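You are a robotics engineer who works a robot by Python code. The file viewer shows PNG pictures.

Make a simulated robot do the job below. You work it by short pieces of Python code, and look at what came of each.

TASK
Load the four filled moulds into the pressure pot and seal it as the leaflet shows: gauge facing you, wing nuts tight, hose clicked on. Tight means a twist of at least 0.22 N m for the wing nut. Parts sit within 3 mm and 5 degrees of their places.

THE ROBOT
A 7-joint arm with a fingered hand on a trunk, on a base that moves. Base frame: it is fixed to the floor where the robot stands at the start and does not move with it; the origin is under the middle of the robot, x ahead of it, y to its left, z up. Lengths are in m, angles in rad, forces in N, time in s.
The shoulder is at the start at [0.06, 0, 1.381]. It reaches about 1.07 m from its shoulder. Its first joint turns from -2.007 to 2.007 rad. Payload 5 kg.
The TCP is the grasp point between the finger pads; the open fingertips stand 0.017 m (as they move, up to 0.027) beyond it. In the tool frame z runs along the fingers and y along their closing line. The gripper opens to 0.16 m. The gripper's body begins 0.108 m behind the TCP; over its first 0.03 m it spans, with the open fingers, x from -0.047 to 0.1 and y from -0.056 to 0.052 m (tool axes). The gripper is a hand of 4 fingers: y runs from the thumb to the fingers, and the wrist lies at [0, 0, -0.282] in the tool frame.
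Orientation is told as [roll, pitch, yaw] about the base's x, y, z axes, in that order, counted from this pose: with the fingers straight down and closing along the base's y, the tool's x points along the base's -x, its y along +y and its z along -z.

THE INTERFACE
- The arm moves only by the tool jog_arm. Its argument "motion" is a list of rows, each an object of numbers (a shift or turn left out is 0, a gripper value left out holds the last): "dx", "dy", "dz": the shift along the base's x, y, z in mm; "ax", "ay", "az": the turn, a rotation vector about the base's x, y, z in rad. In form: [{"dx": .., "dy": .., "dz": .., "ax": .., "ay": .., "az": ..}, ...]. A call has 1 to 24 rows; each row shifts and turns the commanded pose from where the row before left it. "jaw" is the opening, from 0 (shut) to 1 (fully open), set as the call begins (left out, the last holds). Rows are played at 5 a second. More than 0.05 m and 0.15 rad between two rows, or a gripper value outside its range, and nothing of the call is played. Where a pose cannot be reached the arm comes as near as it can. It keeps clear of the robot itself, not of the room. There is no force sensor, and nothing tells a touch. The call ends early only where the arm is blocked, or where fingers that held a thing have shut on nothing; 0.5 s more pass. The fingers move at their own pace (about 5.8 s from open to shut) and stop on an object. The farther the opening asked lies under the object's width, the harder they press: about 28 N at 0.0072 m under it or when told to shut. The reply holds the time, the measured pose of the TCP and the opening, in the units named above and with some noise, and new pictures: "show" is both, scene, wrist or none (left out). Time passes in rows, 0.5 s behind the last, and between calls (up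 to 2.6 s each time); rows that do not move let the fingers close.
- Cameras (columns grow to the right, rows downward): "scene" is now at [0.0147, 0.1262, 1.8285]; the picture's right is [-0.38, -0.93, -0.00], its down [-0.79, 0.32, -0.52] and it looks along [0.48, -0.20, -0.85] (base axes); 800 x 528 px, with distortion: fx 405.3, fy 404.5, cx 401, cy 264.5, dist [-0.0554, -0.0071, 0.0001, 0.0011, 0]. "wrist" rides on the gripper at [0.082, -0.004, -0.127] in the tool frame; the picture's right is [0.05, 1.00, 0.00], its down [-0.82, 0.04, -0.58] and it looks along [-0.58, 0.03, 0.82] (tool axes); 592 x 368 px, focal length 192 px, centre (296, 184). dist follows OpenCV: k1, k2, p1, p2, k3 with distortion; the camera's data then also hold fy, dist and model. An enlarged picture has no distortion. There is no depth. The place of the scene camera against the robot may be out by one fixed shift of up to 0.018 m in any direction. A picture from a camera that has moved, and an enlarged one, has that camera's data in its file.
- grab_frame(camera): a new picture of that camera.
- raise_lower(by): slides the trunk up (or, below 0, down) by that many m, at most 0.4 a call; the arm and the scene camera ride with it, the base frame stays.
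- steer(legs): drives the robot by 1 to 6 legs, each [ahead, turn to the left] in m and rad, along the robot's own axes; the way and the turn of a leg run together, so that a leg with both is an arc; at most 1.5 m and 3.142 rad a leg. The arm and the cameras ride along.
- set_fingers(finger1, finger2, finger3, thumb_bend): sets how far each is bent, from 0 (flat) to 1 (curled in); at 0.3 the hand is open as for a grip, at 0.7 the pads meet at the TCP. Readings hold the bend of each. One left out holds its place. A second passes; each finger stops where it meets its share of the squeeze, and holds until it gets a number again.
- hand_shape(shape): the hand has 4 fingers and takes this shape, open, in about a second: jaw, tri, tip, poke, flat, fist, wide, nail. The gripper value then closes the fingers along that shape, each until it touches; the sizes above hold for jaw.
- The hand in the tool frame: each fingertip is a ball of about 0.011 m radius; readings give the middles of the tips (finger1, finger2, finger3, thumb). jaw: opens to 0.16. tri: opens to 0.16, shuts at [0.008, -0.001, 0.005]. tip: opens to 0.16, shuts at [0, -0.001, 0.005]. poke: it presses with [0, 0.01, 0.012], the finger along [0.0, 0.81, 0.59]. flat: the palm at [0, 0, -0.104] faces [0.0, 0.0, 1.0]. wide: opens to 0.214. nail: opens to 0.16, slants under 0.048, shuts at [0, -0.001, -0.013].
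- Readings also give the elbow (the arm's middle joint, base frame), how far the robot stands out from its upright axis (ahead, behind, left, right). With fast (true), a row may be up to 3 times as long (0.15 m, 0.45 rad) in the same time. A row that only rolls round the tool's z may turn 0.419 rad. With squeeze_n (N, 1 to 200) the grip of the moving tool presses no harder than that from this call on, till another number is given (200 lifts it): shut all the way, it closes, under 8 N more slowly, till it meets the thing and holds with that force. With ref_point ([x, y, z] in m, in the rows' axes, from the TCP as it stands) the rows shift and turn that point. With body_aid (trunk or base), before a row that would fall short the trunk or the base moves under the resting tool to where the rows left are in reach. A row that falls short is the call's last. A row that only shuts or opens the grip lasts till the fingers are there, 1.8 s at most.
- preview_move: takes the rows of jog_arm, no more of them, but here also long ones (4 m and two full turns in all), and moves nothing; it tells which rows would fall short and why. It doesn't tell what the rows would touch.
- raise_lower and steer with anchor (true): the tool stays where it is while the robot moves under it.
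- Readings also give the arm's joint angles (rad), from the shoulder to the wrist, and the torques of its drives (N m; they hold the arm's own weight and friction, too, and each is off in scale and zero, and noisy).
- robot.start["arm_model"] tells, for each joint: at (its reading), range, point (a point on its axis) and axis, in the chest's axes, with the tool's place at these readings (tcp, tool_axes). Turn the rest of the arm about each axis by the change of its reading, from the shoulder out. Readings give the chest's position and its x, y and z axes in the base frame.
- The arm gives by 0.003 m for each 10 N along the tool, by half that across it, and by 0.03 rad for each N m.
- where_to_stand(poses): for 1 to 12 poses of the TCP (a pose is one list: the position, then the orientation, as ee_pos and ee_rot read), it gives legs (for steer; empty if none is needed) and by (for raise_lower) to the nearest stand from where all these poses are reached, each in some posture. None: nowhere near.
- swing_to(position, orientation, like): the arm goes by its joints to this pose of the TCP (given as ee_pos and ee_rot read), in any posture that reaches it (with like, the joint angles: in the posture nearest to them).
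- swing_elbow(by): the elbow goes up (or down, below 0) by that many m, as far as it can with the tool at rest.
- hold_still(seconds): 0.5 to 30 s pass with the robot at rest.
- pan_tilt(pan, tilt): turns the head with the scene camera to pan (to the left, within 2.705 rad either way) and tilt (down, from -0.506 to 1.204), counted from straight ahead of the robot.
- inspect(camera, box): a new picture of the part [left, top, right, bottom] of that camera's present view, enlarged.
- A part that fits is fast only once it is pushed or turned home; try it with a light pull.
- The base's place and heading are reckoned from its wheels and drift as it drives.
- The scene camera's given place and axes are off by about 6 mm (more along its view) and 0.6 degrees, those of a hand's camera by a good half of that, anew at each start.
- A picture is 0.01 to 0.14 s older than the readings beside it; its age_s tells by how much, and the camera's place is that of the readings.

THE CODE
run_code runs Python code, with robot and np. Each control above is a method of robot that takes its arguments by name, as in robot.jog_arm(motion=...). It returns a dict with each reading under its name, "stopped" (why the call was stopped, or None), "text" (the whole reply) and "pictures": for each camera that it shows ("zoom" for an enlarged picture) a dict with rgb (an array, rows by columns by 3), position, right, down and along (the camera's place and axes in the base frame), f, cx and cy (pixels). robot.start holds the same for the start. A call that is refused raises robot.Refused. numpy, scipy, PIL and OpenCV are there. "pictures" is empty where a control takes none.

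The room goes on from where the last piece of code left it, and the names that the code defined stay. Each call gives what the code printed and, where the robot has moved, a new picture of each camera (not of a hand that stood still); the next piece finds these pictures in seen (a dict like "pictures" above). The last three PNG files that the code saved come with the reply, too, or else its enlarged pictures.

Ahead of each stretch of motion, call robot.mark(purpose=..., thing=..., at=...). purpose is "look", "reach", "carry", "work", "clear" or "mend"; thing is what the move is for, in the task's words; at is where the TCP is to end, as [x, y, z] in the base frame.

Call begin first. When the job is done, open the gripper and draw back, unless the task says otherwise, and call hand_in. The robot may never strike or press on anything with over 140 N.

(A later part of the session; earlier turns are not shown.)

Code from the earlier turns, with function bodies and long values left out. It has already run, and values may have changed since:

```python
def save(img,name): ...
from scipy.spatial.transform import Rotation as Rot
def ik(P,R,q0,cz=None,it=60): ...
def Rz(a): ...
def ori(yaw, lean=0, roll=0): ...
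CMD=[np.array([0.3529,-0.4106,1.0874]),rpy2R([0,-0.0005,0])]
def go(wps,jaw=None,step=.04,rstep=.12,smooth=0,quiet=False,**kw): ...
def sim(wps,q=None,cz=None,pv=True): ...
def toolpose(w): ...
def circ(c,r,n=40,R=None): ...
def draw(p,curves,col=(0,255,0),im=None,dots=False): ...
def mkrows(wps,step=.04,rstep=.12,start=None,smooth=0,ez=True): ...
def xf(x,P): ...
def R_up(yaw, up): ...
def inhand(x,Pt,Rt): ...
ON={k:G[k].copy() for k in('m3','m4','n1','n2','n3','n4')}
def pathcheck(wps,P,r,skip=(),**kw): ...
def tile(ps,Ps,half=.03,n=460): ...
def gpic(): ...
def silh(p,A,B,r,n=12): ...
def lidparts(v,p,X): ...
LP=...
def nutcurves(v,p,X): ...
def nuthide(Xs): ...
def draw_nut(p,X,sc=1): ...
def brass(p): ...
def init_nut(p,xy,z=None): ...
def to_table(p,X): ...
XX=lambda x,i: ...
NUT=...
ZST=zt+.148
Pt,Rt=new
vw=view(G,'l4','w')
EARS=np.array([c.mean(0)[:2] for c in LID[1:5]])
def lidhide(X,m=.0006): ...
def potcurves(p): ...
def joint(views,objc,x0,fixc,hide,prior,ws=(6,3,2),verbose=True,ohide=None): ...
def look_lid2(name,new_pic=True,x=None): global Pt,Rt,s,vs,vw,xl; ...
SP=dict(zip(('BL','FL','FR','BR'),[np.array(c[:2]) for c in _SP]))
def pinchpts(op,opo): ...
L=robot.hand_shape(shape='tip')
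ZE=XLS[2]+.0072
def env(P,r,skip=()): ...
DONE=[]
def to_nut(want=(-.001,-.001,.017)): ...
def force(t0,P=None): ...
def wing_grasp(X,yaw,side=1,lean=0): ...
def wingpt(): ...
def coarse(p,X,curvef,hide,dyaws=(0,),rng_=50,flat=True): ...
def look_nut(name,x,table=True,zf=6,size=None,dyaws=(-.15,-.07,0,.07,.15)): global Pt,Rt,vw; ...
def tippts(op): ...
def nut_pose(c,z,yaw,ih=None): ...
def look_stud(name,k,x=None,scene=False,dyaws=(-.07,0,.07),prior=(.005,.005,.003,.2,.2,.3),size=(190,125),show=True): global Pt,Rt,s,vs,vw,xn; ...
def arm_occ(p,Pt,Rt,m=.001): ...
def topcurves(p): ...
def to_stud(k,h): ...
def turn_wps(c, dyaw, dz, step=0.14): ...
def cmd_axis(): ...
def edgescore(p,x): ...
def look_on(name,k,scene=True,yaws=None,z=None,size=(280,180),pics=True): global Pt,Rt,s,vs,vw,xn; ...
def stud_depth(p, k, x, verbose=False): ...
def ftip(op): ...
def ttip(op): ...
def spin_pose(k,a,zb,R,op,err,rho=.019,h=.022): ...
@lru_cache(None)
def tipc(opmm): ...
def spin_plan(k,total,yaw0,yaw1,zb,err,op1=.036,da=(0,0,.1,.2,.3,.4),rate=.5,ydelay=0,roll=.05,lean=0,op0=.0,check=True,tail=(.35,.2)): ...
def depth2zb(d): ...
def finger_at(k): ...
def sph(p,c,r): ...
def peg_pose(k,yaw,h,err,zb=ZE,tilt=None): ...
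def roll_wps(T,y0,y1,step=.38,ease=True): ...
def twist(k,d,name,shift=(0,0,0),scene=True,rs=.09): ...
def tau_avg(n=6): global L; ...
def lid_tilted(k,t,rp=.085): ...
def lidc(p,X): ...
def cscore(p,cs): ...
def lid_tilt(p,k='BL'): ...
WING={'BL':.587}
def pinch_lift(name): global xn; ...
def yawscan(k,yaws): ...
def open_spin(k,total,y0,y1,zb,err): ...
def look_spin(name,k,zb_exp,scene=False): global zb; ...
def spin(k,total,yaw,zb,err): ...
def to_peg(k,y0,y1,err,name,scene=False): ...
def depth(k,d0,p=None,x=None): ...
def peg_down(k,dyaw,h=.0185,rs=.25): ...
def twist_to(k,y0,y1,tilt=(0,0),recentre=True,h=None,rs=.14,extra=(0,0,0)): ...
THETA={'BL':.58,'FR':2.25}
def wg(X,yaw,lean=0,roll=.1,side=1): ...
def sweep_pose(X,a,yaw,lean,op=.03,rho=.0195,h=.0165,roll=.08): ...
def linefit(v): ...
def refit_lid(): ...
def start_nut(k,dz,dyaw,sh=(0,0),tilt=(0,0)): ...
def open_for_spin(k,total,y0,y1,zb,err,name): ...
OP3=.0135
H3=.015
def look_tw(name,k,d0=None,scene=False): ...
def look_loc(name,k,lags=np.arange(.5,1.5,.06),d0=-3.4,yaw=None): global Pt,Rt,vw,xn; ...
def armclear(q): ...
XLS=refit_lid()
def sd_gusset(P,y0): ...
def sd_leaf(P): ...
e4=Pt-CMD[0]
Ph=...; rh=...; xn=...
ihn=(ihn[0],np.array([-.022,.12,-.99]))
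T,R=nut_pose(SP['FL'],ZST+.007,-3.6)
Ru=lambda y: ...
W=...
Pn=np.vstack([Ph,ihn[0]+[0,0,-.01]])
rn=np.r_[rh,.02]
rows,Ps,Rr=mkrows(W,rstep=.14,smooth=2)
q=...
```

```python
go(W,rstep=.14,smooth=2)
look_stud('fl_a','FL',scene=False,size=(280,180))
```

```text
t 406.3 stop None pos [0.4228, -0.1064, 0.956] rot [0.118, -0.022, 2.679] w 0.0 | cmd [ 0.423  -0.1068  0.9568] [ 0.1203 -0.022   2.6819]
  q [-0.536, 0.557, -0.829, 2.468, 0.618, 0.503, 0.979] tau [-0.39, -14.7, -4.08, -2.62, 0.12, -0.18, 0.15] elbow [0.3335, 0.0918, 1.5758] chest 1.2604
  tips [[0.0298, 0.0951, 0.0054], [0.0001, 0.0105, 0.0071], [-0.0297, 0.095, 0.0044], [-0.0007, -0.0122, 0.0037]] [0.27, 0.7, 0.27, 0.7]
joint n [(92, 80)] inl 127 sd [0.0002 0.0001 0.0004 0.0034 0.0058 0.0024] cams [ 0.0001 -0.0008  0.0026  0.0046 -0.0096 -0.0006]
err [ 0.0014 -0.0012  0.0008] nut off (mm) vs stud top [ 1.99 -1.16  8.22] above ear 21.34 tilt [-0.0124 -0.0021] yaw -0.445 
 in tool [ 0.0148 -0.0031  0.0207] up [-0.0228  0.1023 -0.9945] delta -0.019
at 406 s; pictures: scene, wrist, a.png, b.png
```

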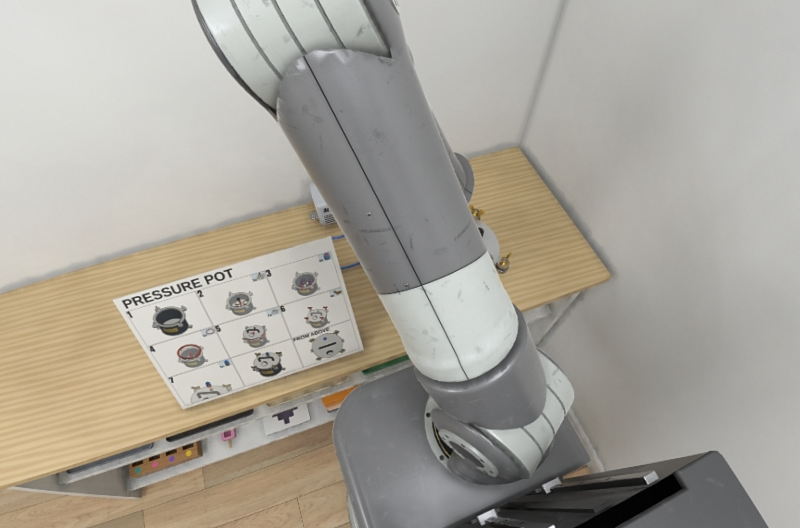

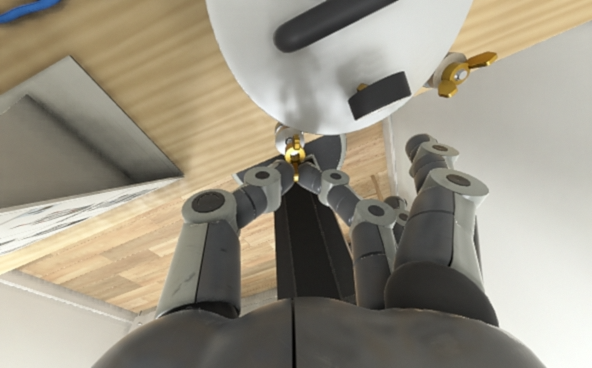

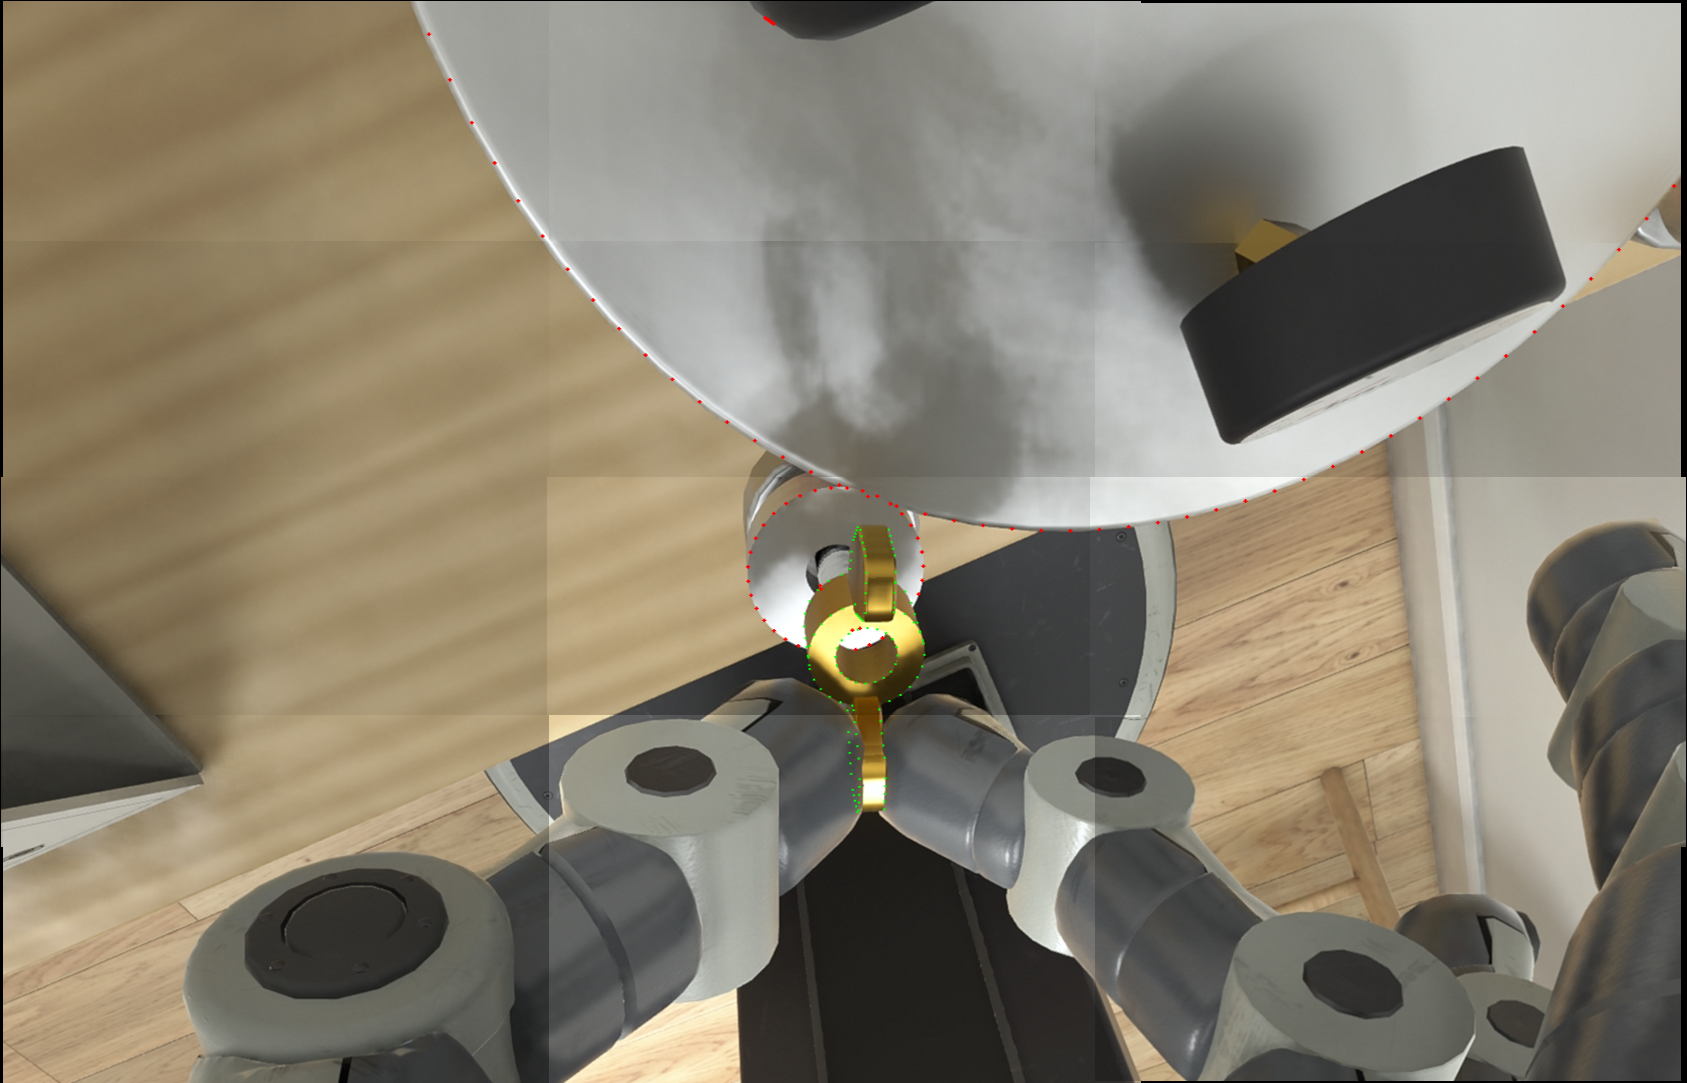

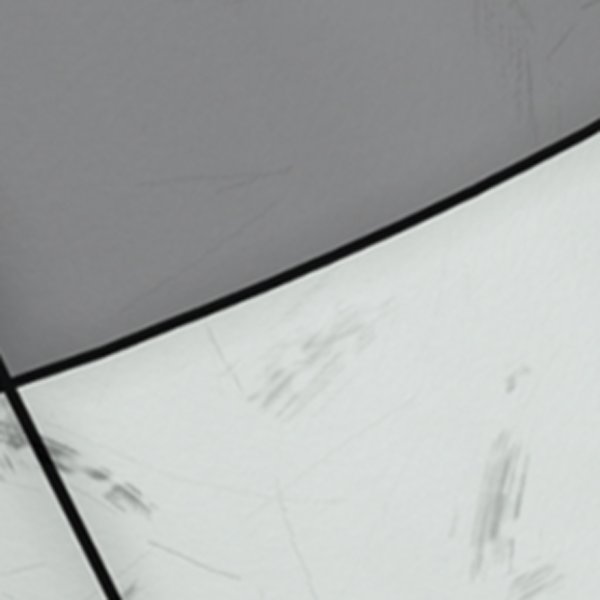

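```python
def topcurves(p):
    c=lidparts(LP,p,XLS);cs=[xf(XLS,circ([0,0,.0066],.0915,120))]+[xf(XLS,circ([*e,.0072],.014,36)) for e in EARS]+c[:6]
    for k,q in SP.items():
        cs+=[circ([*q,ZST],.003,16)]
        if k not in DONE: cs+=silh(p,[*q,ZE+.002],[*q,ZST-.002],.0039,8)
    return cs
look_stud('fl_a','FL',scene=False,size=(440,270));print(toolpose(robot.grab_frame(camera='wrist')['pictures']['wrist'])[0]-CMD[0])
```

```text
joint n [(93, 132)] inl 150 sd [0.0002 0.0001 0.0003 0.0031 0.005  0.0019] cams [ 0.002  -0.0003  0.0008  0.0011  0.0033 -0.0012]
err [ 0.0018 -0.0012  0.0001] nut off (mm) vs stud top [ 2.08 -1.19  7.57] above ear 20.69 tilt [-0.0184  0.0143] yaw -0.443 
 in tool [ 0.0148 -0.003   0.0205] up [-0.0208  0.0984 -0.9949] delta -0.021
[ 0.0001 -0.0011 -0.001 ]
at 406 s; pictures: b.png
```

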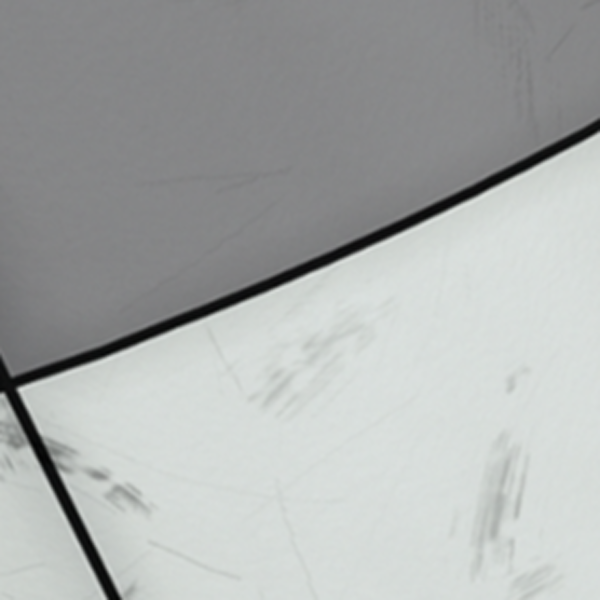

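```python
def adj(d,tilt=(0,0)):
    Rc=Rot.from_rotvec([*tilt,0]).as_matrix();c=cmd_axis();return c+Rc@(CMD[0]-c)+d,Rc@CMD[1]
T,R=adj(np.array([-.0016,.0009,-.0055]),(.014,-.006));go([(T,R,.002)])
def ls(name,k):
    look_stud(name,k,scene=False,size=(440,270));v=draw_nut(vw,xn);v['rgb']=draw(v,topcurves(v),(255,0,0),dots=True);save(tile([vw,v],[[*SP[k],ZST]]*2,.025,500),'b.png')
ls('fl_b','FL')
```

```text
t 407.3 stop None pos [0.4194, -0.1052, 0.9517] rot [0.104, -0.025, 2.679] w 0.0 | cmd [ 0.4212 -0.1061  0.9513] [ 0.1051 -0.0228  2.6822]
  q [-0.497, 0.553, -0.796, 2.475, 0.648, 0.485, 0.948] tau [-0.01, -14.06, -3.08, -2.69, 0.24, -0.15, 0.21] elbow [0.333, 0.0858, 1.5776] chest 1.2604
  tips [[0.0298, 0.0951, 0.0054], [0.0001, 0.0105, 0.0071], [-0.0297, 0.095, 0.0044], [-0.0007, -0.0122, 0.0037]] [0.27, 0.7, 0.27, 0.7]
joint n [(82, 134)] inl 144 sd [0.0002 0.0001 0.0003 0.0042 0.0048 0.0034] cams [ 0.0023  0.0014 -0.0007 -0.0021  0.0046  0.0002]
err [ 0.0013 -0.0005  0.0013] nut off (mm) vs stud top [-0.12  0.51  3.06] above ear 16.18 tilt [0.0096 0.0036] yaw -0.431 
 in tool [ 0.0146 -0.0031  0.0208] up [-0.0188  0.1152 -0.9932] delta -0.031
at 407 s; pictures: scene, wrist, b.png
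```

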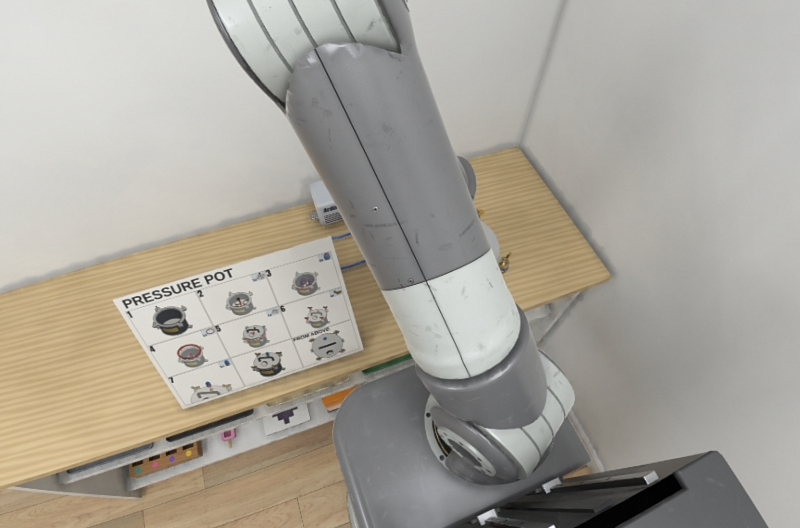

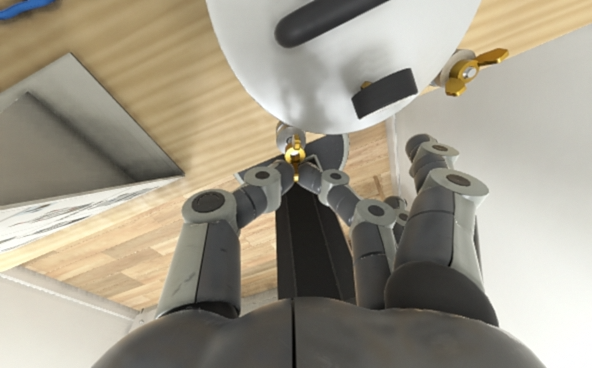

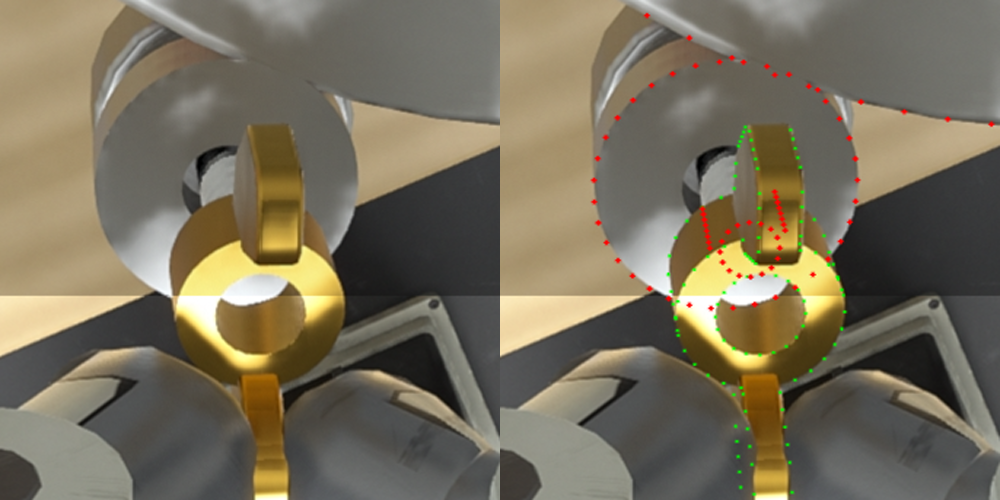

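```python
tau0=np.array(L['joint torques']);T=CMD[0]+[.0001,-.0004,-.0058]
go([(T+[0,0,.0045],None,.002),(T,None,.0012)]);print(force(tau0));ls('fl_c','FL')
```

```text
t 408.3 stop None pos [0.4212, -0.1061, 0.9469] rot [0.106, -0.025, 2.679] w 0.0 | cmd [ 0.4213 -0.1065  0.9455] [ 0.1051 -0.0228  2.6822]
  q [-0.475, 0.565, -0.77, 2.473, 0.674, 0.469, 0.932] tau [0.11, -15.59, -3.27, -1.73, 0.35, -0.43, 0.15] elbow [0.3403, 0.0807, 1.5736] chest 1.2604
  tips [[0.0298, 0.0951, 0.0054], [0.0001, 0.0105, 0.0071], [-0.0297, 0.095, 0.0044], [-0.0007, -0.0122, 0.0037]] [0.27, 0.7, 0.27, 0.7]
[ 0.   0.7 -1. ]
joint n [(85, 146)] inl 141 sd [0.0002 0.0001 0.0003 0.0045 0.0054 0.0029] cams [ 0.0028  0.     -0.0002  0.001   0.0039  0.0007]
err [ 0.0016 -0.0005  0.0016] nut off (mm) vs stud top [ 0.15  0.08 -2.87] above ear 10.25 tilt [0.0018 0.003 ] yaw -0.435 
 in tool [ 0.0145 -0.003   0.0211] up [-0.0232  0.1068 -0.994 ] delta -0.026
at 408 s; pictures: scene, wrist, b.png
```

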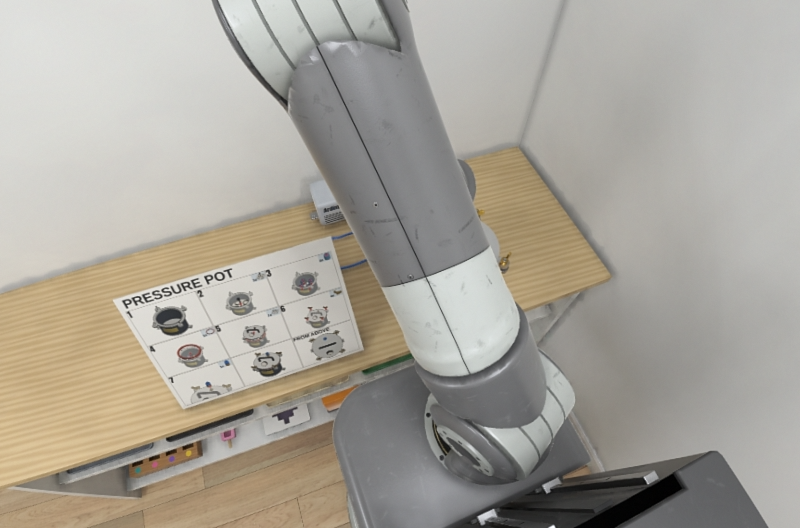

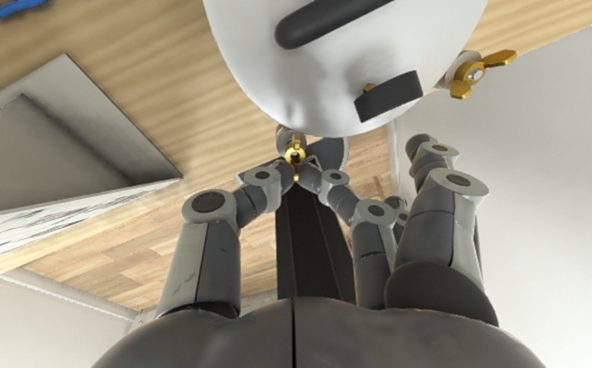

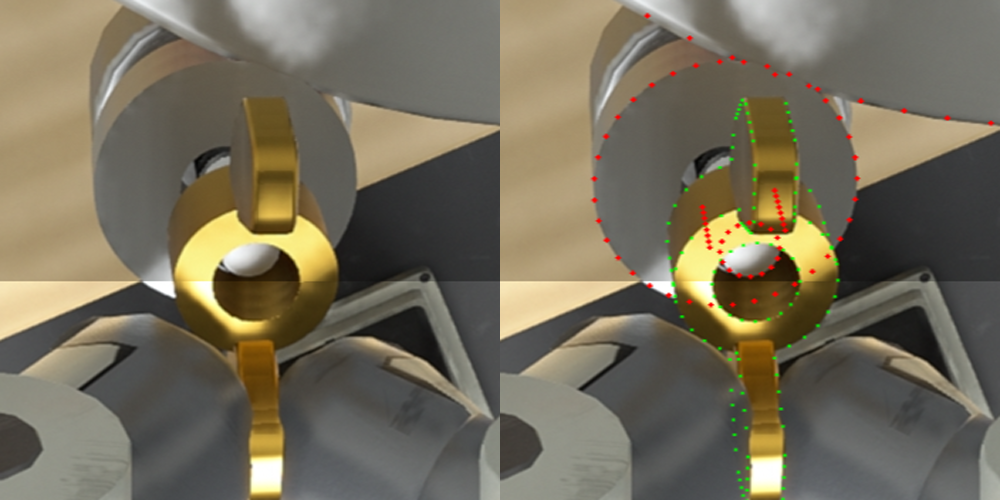

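```python
start_nut('FL',.0063,-.8)
look_on('fl_d','FL',scene=False,z=ZE+.005,size=(440,270));d=depth('FL',1.85)
```

```text
t 410.9 stop None pos [0.4302, -0.0984, 0.9416] rot [0.104, -0.02, 1.883] w 0.0 | cmd [ 0.4292 -0.099   0.939 ] [ 0.1051 -0.0228  1.8822]
  q [-0.578, 0.71, -0.92, 2.409, 0.813, 0.716, 1.477] tau [-0.89, -13.96, -4.53, -1.78, 0.73, 0.01, 0.21] elbow [0.3654, 0.1212, 1.5406] chest 1.2604
  tips [[0.0298, 0.0951, 0.0054], [0.0, 0.0106, 0.006], [-0.0297, 0.095, 0.0044], [0.0, -0.0126, 0.0042]] [0.27, 0.7, 0.27, 0.7]
err [ 0.0013 -0.0008  0.0029] nut off [ 0.23 -0.53] above ear 6.08 tilt [-0.0226  0.0016] yaw 1.967 | in tool [ 0.0145 -0.0032  0.0203] hand-nut -0.081 cmd-hand -0.004
[-0.   -0.03  1.89  3.02  4.25  7.92] [np.int64(40), np.int64(42), np.int64(38)] 0.04
at 411 s; pictures: scene, wrist, a.png
```

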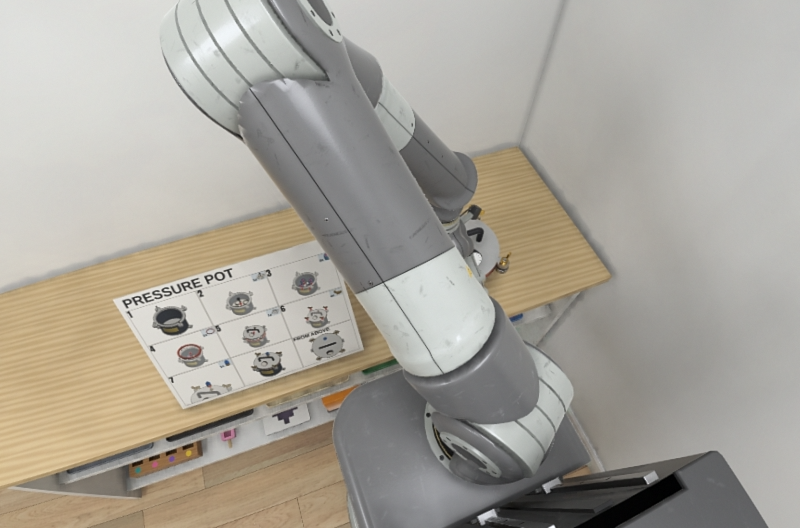

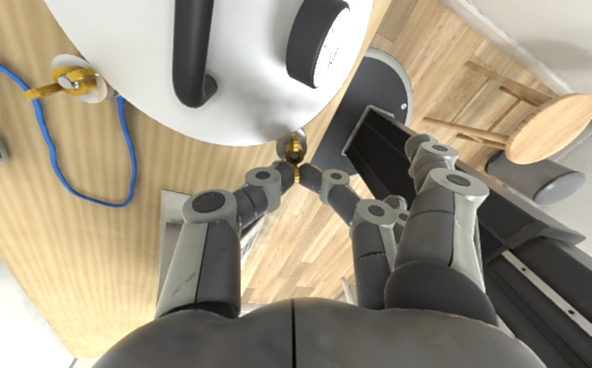

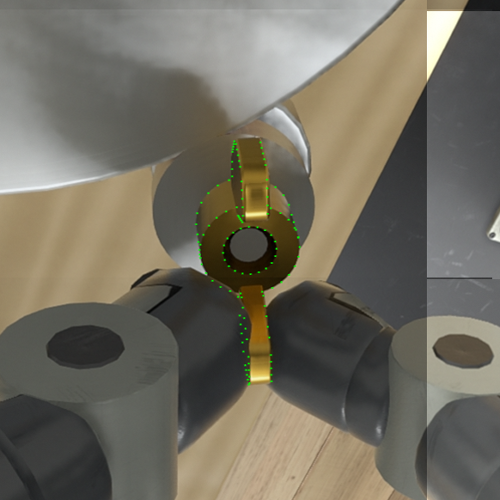

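```python
zb=depth2zb(.00187);err=np.array([.0013,-.0004,.001])
W=open_for_spin('FL',8*np.pi-.98,-4.401,-4.24,zb,err,'fl_e')
if abs((xn[5]-1.967+np.pi/2)%np.pi-np.pi/2)<.3 and L['gripper_width']>.031:
    W=spin_plan('FL',8*np.pi-.98,-4.24,-4.24,zb,err,op0=.036,da=(.2,.38),rate=.526,tail=(.38,.2),check=False);print(len(W))
    go(W,step=1,rstep=.149);look_on('fl_f','FL',scene=False,z=ZE,size=(440,270));depth('FL',-2.9);zb=ZE;finger_at('FL')
```

```text
57 [(8, 'earFL', 0), (11, 'pot', 25), (20, 'handle', 14), (21, 'gauge', 24), (43, 'studBL', 25)] thumb-nut [4, 10, 16, 22, 28, 33, 34, 35, 39, 45, 50, 55, 55, 48, 37, 20, 12, 19, 28, 34, 35, 40, 46, 51, 56, 54, 47, 33, 18, 12, 22, 29]
t 414.2 stop None pos [0.4426, -0.0882, 0.9477] rot [0.052, 0.003, 2.046] w 0.0356 | cmd [ 0.4436 -0.0898  0.9458] [ 0.05   -0.      2.0432]
  q [-0.585, 0.646, -0.887, 2.428, 0.841, 0.63, 1.365] tau [-0.06, -14.51, -4.76, -2.12, 0.42, -0.24, 0.27] elbow [0.3505, 0.1153, 1.5566] chest 1.2604
  tips [[0.0295, 0.1237, -0.0148], [0.0001, 0.0298, 0.0058], [-0.0297, 0.1244, -0.0159], [0.0003, -0.0305, 0.004]] [0.02, 0.61, 0.02, 0.61]
err [ 0.0006 -0.0001  0.0013] nut off [-0.04 -0.01] above ear 4.86 tilt [-0.0071  0.0028] yaw 1.958 | in tool [0.0163 0.0166 0.028 ] hand-nut 0.088 cmd-hand -0.003
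finger a 2.69 rho 0.0202 h 0.0226
48
t 424.8 stop None pos [0.4436, -0.1073, 0.942] rot [0.052, 0.003, 2.048] w 0.0384 | cmd [ 0.4436 -0.1078  0.941 ] [0.05   0.     2.0432]
  q [-0.506, 0.66, -0.859, 2.412, 0.853, 0.618, 1.309] tau [0.03, -15.79, -4.52, -2.11, 0.34, 0.23, 0.27] elbow [0.3617, 0.097, 1.5511] chest 1.2604
  tips [[0.0295, 0.1237, -0.0148], [0.0005, 0.0341, 0.0081], [-0.0297, 0.1244, -0.0159], [0.0003, -0.0305, 0.004]] [0.02, 0.58, 0.02, 0.61]
err [ 0.001  -0.0016  0.0012] nut off [ 0.33 -0.54] above ear 1.39 tilt [-0.0036 -0.0076] yaw 3.166 | in tool [-0.0008  0.008   0.0261] hand-nut -1.121 cmd-hand -0.002
[ 0.05  0.03 -2.94  2.98  4.27  7.94] [np.int64(39), np.int64(37), np.int64(36)] 0.04
finger a -2.60 rho 0.0251 h 0.0208
at 425 s; pictures: scene, wrist, a.png
```

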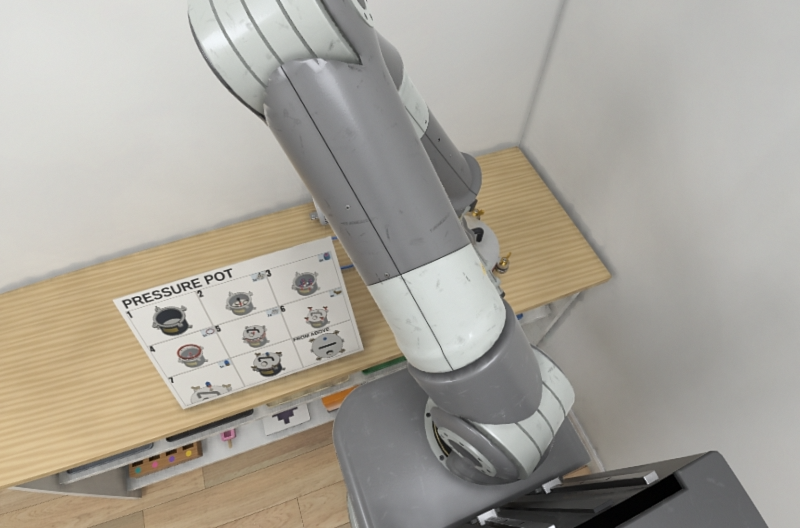

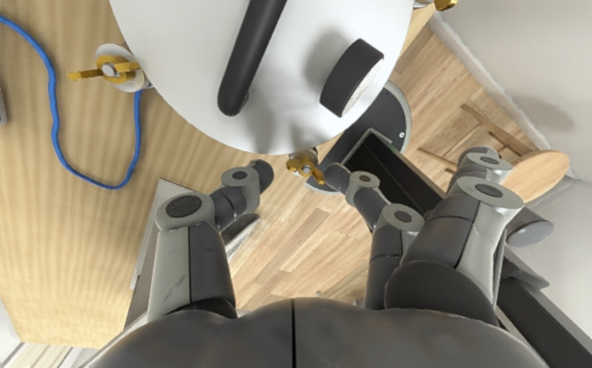

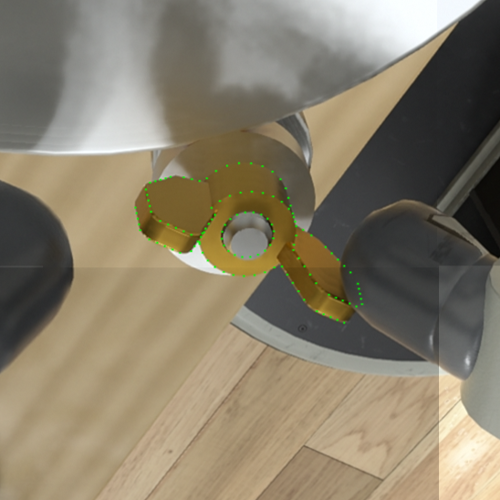

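```python
T=CMD[0]+np.r_[xn[:2],xn[2]+H3+.006]-Pt
robot.mark(purpose='reach',thing='wing nut',at=T.tolist())
go([(CMD[0]*.5+T*.5,ori(-3.88,0,.02))],step=1,rstep=.145,quiet=True)
go([(T,ori(-3.74),.002),(T,ori(-3.74)),(T,ori(-3.74))],jaw=OP3/.16,step=1,rstep=.1)
look_loc('fl_g','FL',lags=np.arange(.3,1.,.06),d0=-2.95)
v=Rt.T@(xn[:3]-Pt)
if np.hypot(*v[:2])<.003 and abs(v[2]-.021)<.0025:
    twist_to('FL',-3.74,-5.0,extra=(0,0,.0205-v[2]));look_loc('fl_h','FL',d0=-3.2)
```

```text
t 427.4 stop None pos [0.4345, -0.1117, 0.9388] rot [0.006, -0.001, 2.542] w 0.014 | cmd [ 0.4349 -0.1115  0.9364] [0.     0.     2.5432]
  q [-0.298, 0.559, -0.672, 2.459, 0.862, 0.466, 0.815] tau [-1.88, -15.84, -0.43, -2.68, 0.88, 0.38, 0.33] elbow [0.3503, 0.0456, 1.5736] chest 1.2604
  tips [[0.0308, 0.1124, -0.0037], [0.0002, 0.0111, 0.0033], [-0.03, 0.1126, -0.0045], [-0.0001, -0.0114, 0.0007]] [0.12, 0.71, 0.11, 0.68]
err [-0.0006 -0.0014  0.0017] nut [-0.4 -0.4  2. ] yaw 2.966 in tool [ 0.0008 -0.0006  0.0209] lag 0.426
[ 0.16  0.06 -2.85  3.    4.26  7.95] [np.int64(2), np.int64(9), np.int64(10)] 0.27
TWIST 0.09
t 429.9 stop None pos [0.4347, -0.1113, 0.9355] rot [0.003, 0.001, 1.286] w 0.014 | cmd [ 0.4355 -0.1117  0.936 ] [0.     0.     1.2832]
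  q [-0.541, 0.717, -0.937, 2.456, 1.065, 0.688, 1.81] tau [-0.69, -15.86, -5.3, -1.86, 0.99, 0.21, 0.2] elbow [0.3681, 0.1115, 1.5395] chest 1.2604
  tips [[0.03, 0.125, -0.015], [0.0002, 0.0179, 0.0071], [-0.0308, 0.1234, -0.0144], [-0.0002, -0.0198, 0.004]] [0.01, 0.66, 0.02, 0.67]
err [-0.0012  0.0004  0.0001] nut [-1.   0.1  0.3] yaw 2.162 in tool [ 0.001  -0.0007  0.0207] lag 0.875
[ 0.01 -0.06 -3.1   3.    4.28  7.96] [np.int64(37), np.int64(39), np.int64(34)] 0.04
TWIST -0.04
at 430 s; pictures: scene, wrist, a.png
```

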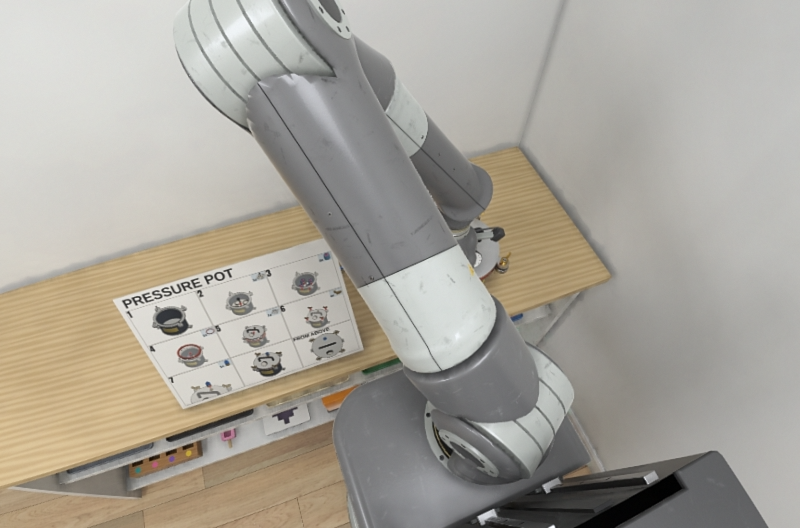

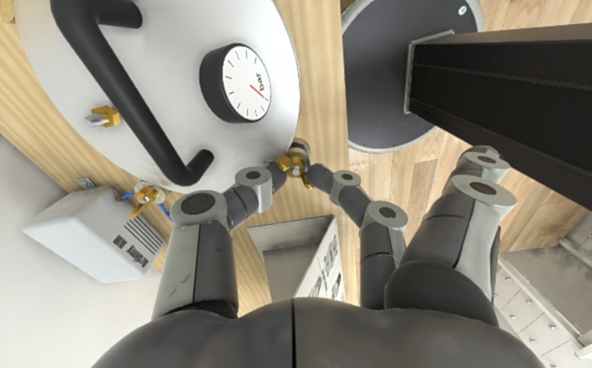

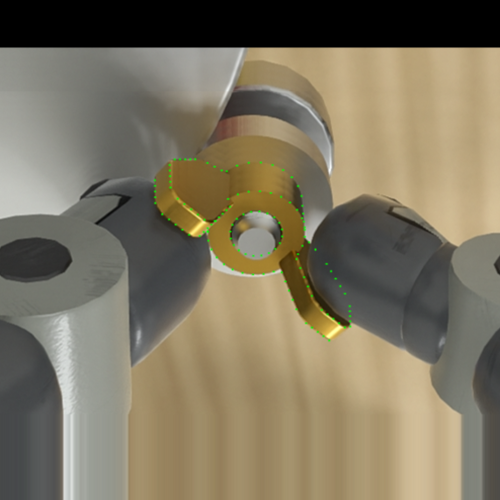

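```python
Ph,rh=tipc(15)
for tl in((0,0),(-.06,0),(-.06,.03)):
    Rt_=Rot.from_rotvec([*tl,0]).as_matrix();q=L['joint angles'];out=[]
    for y in np.arange(-5.0,-6.65,-.15):
        T,R=peg_pose('FL',y,.0148,np.zeros(3),tilt=Rt_);q,e=ik(T,R,q,None);out.append((round(y,2),env(Ph@R.T+T,rh,('studFL','earFL','pot'))[0][0],q[[3,6]].round(2).tolist()))
    print(tl,out)
twist_to('FL',-5.0,-5.75,tilt=(-.06,0));look_loc('fl_i','FL',d0=-3.25)
```

```text
(0, 0) [(np.float64(-5.0), 13, [2.45, 1.81]), (np.float64(-5.15), 13, [2.45, 1.93]), (np.float64(-5.3), 15, [2.45, 2.06]), (np.float64(-5.45), 18, [2.45, 2.19]), (np.float64(-5.6), 13, [2.45, 2.32]), (np.float64(-5.75), 8, [2.45, 2.45]), (np.float64(-5.9), 4, [2.45, 2.58]), (np.float64(-6.05), 3, [2.45, 2.71]), (np.float64(-6.2), 4, [2.45, 2.85]), (np.float64(-6.35), 8, [2.45, 2.98]), (np.float64(-6.5), 12, [2.45, 3.0]), (np.float64(-6.65), 17, [2.45, 3.0])]
(-0.06, 0) [(np.float64(-5.0), 15, [2.47, 1.86]), (np.float64(-5.15), 15, [2.47, 1.98]), (np.float64(-5.3), 16, [2.47, 2.11]), (np.float64(-5.45), 20, [2.47, 2.24]), (np.float64(-5.6), 15, [2.47, 2.37]), (np.float64(-5.75), 11, [2.47, 2.5]), (np.float64(-5.9), 7, [2.47, 2.63]), (np.float64(-6.05), 6, [2.47, 2.76]), (np.float64(-6.2), 7, [2.47, 2.9]), (np.float64(-6.35), 10, [2.47, 3.0]), (np.float64(-6.5), 14, [2.47, 3.0]), (np.float64(-6.65), 19, [2.47, 3.0])]
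(-0.06, 0.03) [(np.float64(-5.0), 13, [2.44, 1.91]), (np.float64(-5.15), 13, [2.44, 2.03]), (np.float64(-5.3), 15, [2.44, 2.16]), (np.float64(-5.45), 19, [2.44, 2.28]), (np.float64(-5.6), 15, [2.44, 2.41]), (np.float64(-5.75), 11, [2.44, 2.54]), (np.float64(-5.9), 7, [2.44, 2.67]), (np.float64(-6.05), 5, [2.44, 2.8]), (np.float64(-6.2), 6, [2.44, 2.93]), (np.float64(-6.35), 10, [2.44, 3.0]), (np.float64(-6.5), 14, [2.44, 3.0]), (np.float64(-6.65), 18, [2.44, 3.0])]
t 431.8 stop None pos [0.4351, -0.1107, 0.9359] rot [-0.051, 0.033, 0.536] w 0.0132 | cmd [ 0.4355 -0.1121  0.936 ] [-0.0517  0.0305  0.5324]
  q [-0.719, 0.85, -1.082, 2.471, 1.154, 0.791, 2.503] tau [-0.58, -16.44, -9.53, -2.41, 1.23, -0.19, 0.39] elbow [0.3717, 0.1728, 1.5012] chest 1.2604
  tips [[0.03, 0.125, -0.015], [-0.0001, 0.0175, 0.0065], [-0.0308, 0.1234, -0.0144], [-0.0006, -0.0198, 0.0049]] [0.01, 0.66, 0.02, 0.67]
err [-0.0003  0.0013  0.0004] nut [-0.4 -0.2  0.3] yaw 1.493 in tool [ 0.0003 -0.0006  0.021 ] lag 0.957
[-0.03  0.01 -3.21  2.99  4.28  7.94] [np.int64(40), np.int64(39), np.int64(33)] 0.04
TWIST 0.15
at 432 s; pictures: scene, wrist, a.png
```

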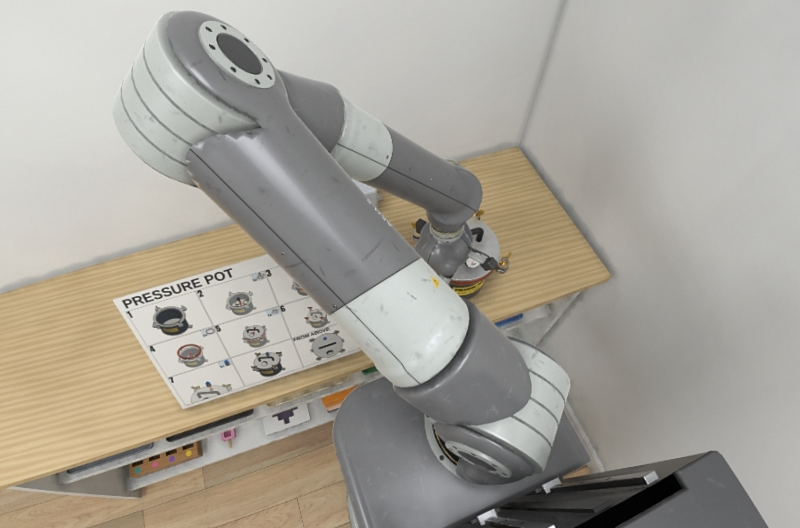

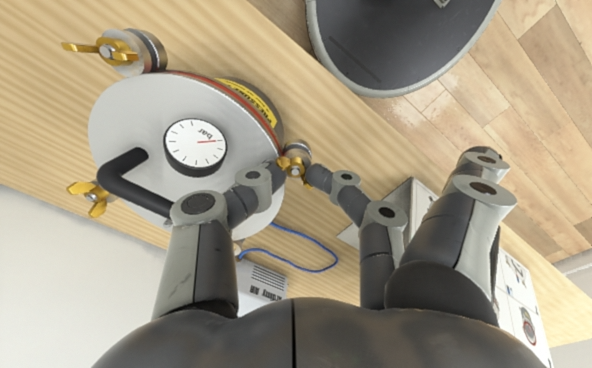

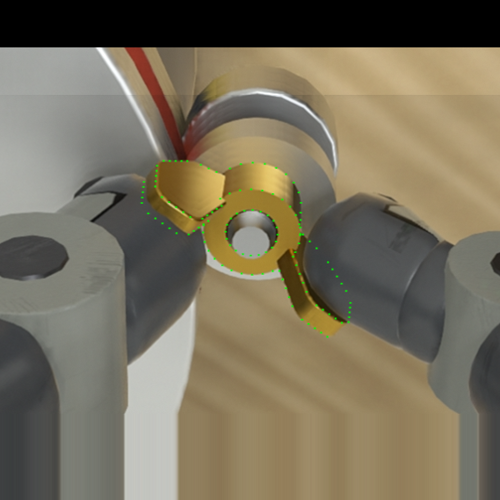

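```python
Rt_=Rot.from_rotvec([-.06,-.02,0]).as_matrix()
sim([(CMD[0],Rt_@ori(y)) for y in(-6.1,-6.3,-6.45,-6.6,-6.8)])
twist_to('FL',-5.75,-6.33,tilt=(-.06,-.02));look_loc('fl_j','FL',d0=-3.35)
```

```text
[ 0.4355 -0.1121  0.936 ] q [-0.75  0.9  -1.12  2.48  1.21  0.85  2.78] err 0.0000 elbow [0.374 0.186 1.489]
[ 0.4355 -0.1121  0.936 ] q [-0.76  0.92 -1.14  2.48  1.22  0.89  2.96] err 0.0000 elbow [0.375 0.194 1.48 ]
[ 0.4355 -0.1121  0.936 ] q [-0.86  1.15 -1.27  2.48  1.23  1.17  3.  ] err 0.0002 elbow [0.381 0.247 1.408]
[ 0.4355 -0.1121  0.936 ] q [-0.95  1.51 -1.41  2.48  1.19  1.63  3.  ] err 0.0002 elbow [0.377 0.292 1.278]
[ 0.4355 -0.1121  0.936 ] q [-0.99  1.9  -1.53  2.48  1.06  2.17  3.  ] err 0.0000 elbow [0.354 0.284 1.135]
every row is in reach
fingertips at the last pose, as now bent (base frame): [[0.471, 0.013, 0.945], [0.445, -0.096, 0.929], [0.523, -0.017, 0.948], [0.426, -0.129, 0.933]]
t 433.4 stop None pos [0.4355, -0.1111, 0.9361] rot [-0.063, -0.019, -0.034] w 0.0129 | cmd [ 0.4353 -0.1129  0.936 ] [-0.059  -0.0228 -0.0461]
  q [-0.775, 0.929, -1.148, 2.485, 1.213, 0.892, 2.986] tau [0.27, -15.59, -9.54, 0.14, 0.81, 0.19, 0.63] elbow [0.3746, 0.1977, 1.4794] chest 1.2604
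  tips [[0.03, 0.125, -0.015], [-0.0001, 0.0175, 0.0065], [-0.0308, 0.1234, -0.0144], [0.0003, -0.0208, 0.0049]] [0.01, 0.66, 0.02, 0.67]
err [0.     0.0028 0.0006] nut [-0.7  0.4 -0.1] yaw 0.956 in tool [ 0.0007 -0.0008  0.0216] lag 0.989
[-0.04  0.   -3.28  2.99  4.28  7.96] [np.int64(40), np.int64(37), np.int64(37)] 0.04
TWIST 0.39
at 433 s; pictures: scene, wrist, a.png
```

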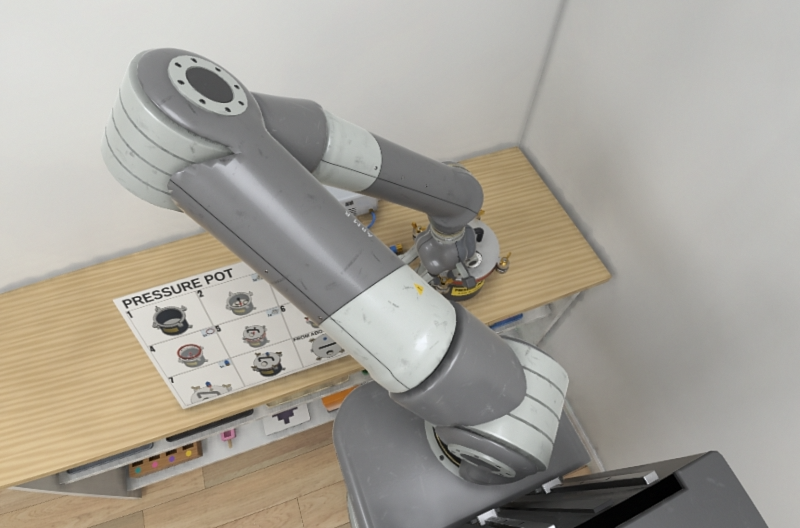

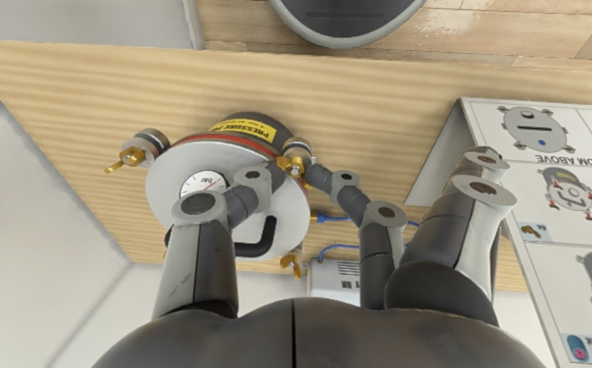

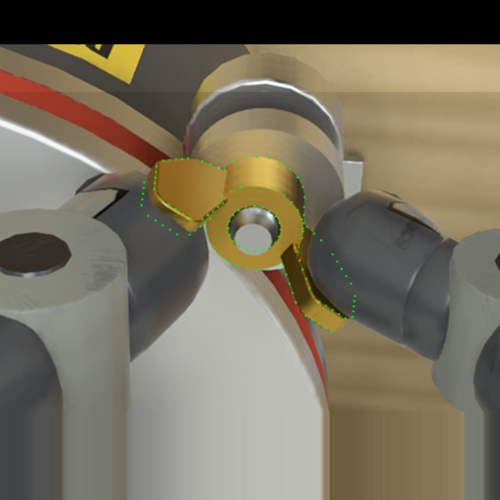

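```python
DONE.append('FL');WING['FL']=.956;THETA['FL']=1.9
def release(y0,jaw=.022):
    robot.mark(purpose='clear',thing='wing nut',at=(CMD[0]+[0,0,.03]).tolist())
    return [(CMD[0].copy(),Rz(.08)@CMD[1]),(CMD[0].copy(),Rz(.16)@CMD[1]),(CMD[0]+[0,0,.002],Rz(.24)@CMD[1]),(CMD[0]+[0,0,.03],ori(y0+.3),.008)]
Ph,rh=tipc(22);T,R=peg_pose('FR',-4.9,.036,np.array([.0013,-.001,0]))
W0=release(-6.33);W=[([.44,-.125,1.005],ori(-5.8),.015),([.437,-.245,1.005],ori(-5.05),.03),(T,R,.015)]
pathcheck(W0+W,Ph,rh,skip=('studFL','earFL'),rstep=.14,smooth=1);sim(W0[-1:]+W,pv=False)
rows,Ps,Rr=mkrows(W0+W,rstep=.14,smooth=1);print([env(Ph@R_.T+T_,rh,('studFL','earFL','pot'))[0] for T_,R_ in zip(Ps,Rr)])
robot.mark(purpose='reach',thing='wing nut',at=(T-[0,0,.021]).tolist())
go(W0+W,jaw=.021/.16,rstep=.14,smooth=1)
look_loc('fr_l','FR',lags=np.arange(.3,1.,.06),d0=-3.4)
```

```text
23 [(3, 'studFR', 22), (5, 'gauge', 2), (5, 'pot', 0), (26, 'earFR', 22), (34, 'handle', 22), (72, 'leaf', 0)]
[ 0.4353 -0.1129  0.966 ] q [-0.73  0.81 -1.19  2.46  1.01  0.92  2.78] err 0.0000 elbow [0.361 0.167 1.517]
[ 0.44  -0.125  1.005] q [-0.76  0.7  -1.28  2.43  0.81  0.93  2.66] err 0.0000 elbow [0.334 0.152 1.548]
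[ 0.437 -0.245  1.005] q [-0.24  0.61 -1.03  2.27  0.62  0.83  1.87] err 0.0000 elbow [0.36  0.024 1.566]
[ 0.4311 -0.2596  0.9572] q [-0.06  0.68 -0.85  2.26  0.76  0.72  1.63] err 0.0000 elbow [ 0.385 -0.014  1.545]
[(8, 'gauge'), (6, 'gauge'), (5, 'gauge'), (6, 'gauge'), (8, 'gauge'), (11, 'gauge'), (15, 'gauge'), (18, 'gauge'), (22, 'gauge'), (27, 'gauge'), (30, 'gauge'), (26, 'gauge'), (23, 'gauge'), (24, 'gauge'), (31, 'gauge'), (41, 'gauge'), (45, 'handle'), (39, 'studFR'), (27, 'studFR'), (16, 'studFR'), (9, 'studFR'), (5, 'studFR'), (3, 'studFR')]
t 438.2 stop None pos [0.4305, -0.2578, 0.9585] rot [0.003, -0.002, 1.381] w 0.0205 | cmd [ 0.4311 -0.2596  0.9572] [0.     0.     1.3832]
  q [-0.082, 0.688, -0.876, 2.262, 0.775, 0.738, 1.609] tau [-0.8, -17.61, -7.16, -3.38, 0.26, -0.2, 0.15] elbow [0.3881, -0.01, 1.5446] chest 1.2604
  tips [[0.03, 0.125, -0.015], [-0.0006, 0.02, 0.006], [-0.0308, 0.1234, -0.0144], [0.0, -0.0219, 0.0037]] [0.01, 0.65, 0.02, 0.65]
err [-0.0013  0.0005  0.0005] nut [-1.4 -0.8 -0. ] yaw 2.010 in tool [ 0.002  -0.0012  0.0425] lag 0.626
[-0.05 -0.13 -3.14  2.98  4.1   7.94] [np.int64(33), np.int64(39), np.int64(43)] 0.05
TWIST -0.1
at 438 s; pictures: scene, wrist, a.png
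```

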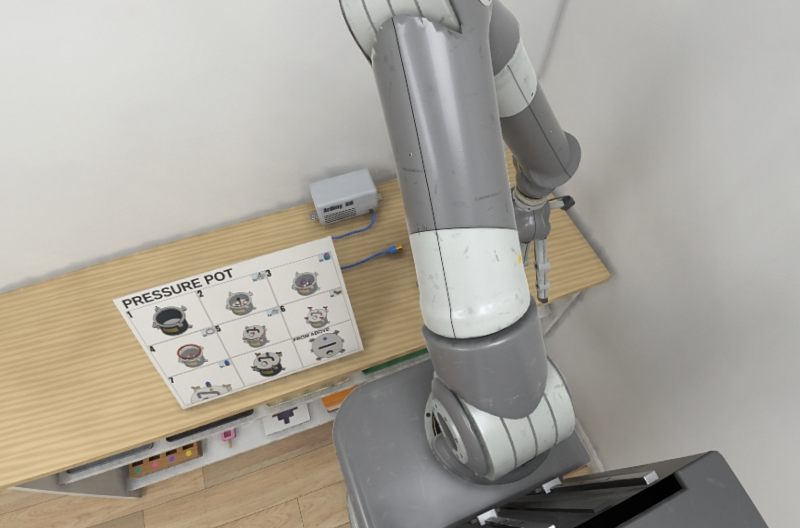

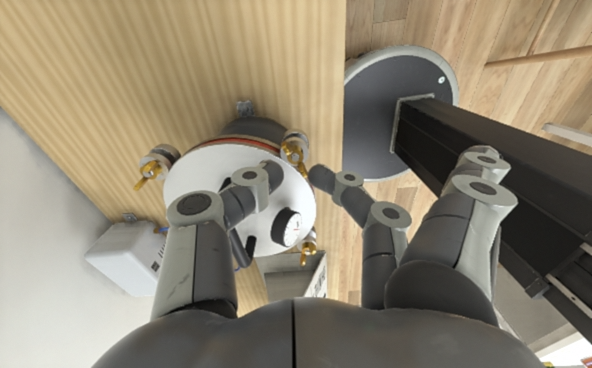

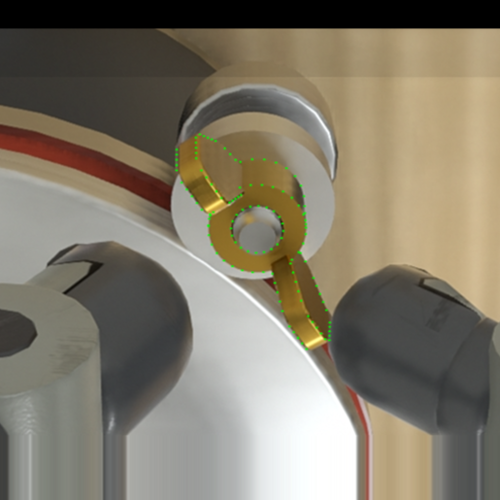

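```python
def peg_in(k,y0,name,d0):
    v=Rt.T@(xn[:3]-Pt);T=CMD[0]+Rt@((v-[0,-.0003,.021])*[.8,.8,1])
    robot.mark(purpose='reach',thing='wing nut',at=T.tolist())
    go([(T+[0,0,.014],None,.005),(T+[0,0,.004],ori(y0-.04),.006),(T,ori(y0-.1),.002)],jaw=.0145/.16,step=1)
    look_loc(name,k,lags=np.arange(.3,1.1,.06),d0=d0);v=Rt.T@(xn[:3]-Pt);return np.hypot(*v[:2])<.003 and abs(v[2]-.021)<.0025,v
ok,v=peg_in('FR',-4.9,'fr_m',-3.4)
if ok: twist_to('FR',-5.0,-5.42,extra=(0,0,.0207-v[2]),rs=.09);look_loc('fr_n','FR',d0=-3.45)
```

```text
t 439.8 stop None pos [0.431, -0.2611, 0.9365] rot [0.002, -0.002, 1.285] w 0.0147 | cmd [ 0.4314 -0.2613  0.9356] [0.     0.     1.2832]
  q [-0.04, 0.74, -0.829, 2.248, 0.852, 0.714, 1.658] tau [-0.44, -18.77, -6.65, -2.6, 0.38, -0.25, 0.26] elbow [0.4032, -0.0188, 1.5263] chest 1.2601
  tips [[0.03, 0.125, -0.015], [0.0002, 0.0182, 0.0064], [-0.0303, 0.1233, -0.0131], [-0.0002, -0.0196, 0.0042]] [0.01, 0.66, 0.02, 0.67]
err [-0.0003  0.0003  0.0009] nut [-0.5  0.1  0.3] yaw 1.998 in tool [-0.0008 -0.0002  0.0211] lag 0.713
[-0.04 -0.2  -3.09  3.    4.28  7.94] [np.int64(37), np.int64(40), np.int64(26)] 0.04
TWIST 0.02
t 441.5 stop None pos [0.4309, -0.2606, 0.9369] rot [0.0, 0.003, 0.893] w 0.0159 | cmd [ 0.4314 -0.2607  0.9353] [0.     0.     0.8632]
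  q [-0.117, 0.796, -0.916, 2.251, 0.92, 0.785, 1.97] tau [-1.24, -19.0, -5.76, -2.92, 2.24, 1.01, 1.09] elbow [0.4176, 0.0009, 1.5145] chest 1.2601
  tips [[0.03, 0.125, -0.015], [0.0001, 0.0197, 0.0073], [-0.0294, 0.1253, -0.0146], [0.0004, -0.0221, 0.0045]] [0.01, 0.65, 0.01, 0.66]
err [-0.0003  0.0004  0.0009] nut [-0.3 -0.  -0.4] yaw 1.957 in tool [-0.0002 -0.0004  0.0214] lag 1.065
[-0.02 -0.03 -3.41  3.    4.27  7.96] [np.int64(36), np.int64(33), np.int64(45)] 0.04
TWIST 0.85
at 441 s; pictures: scene, wrist, a.png
```

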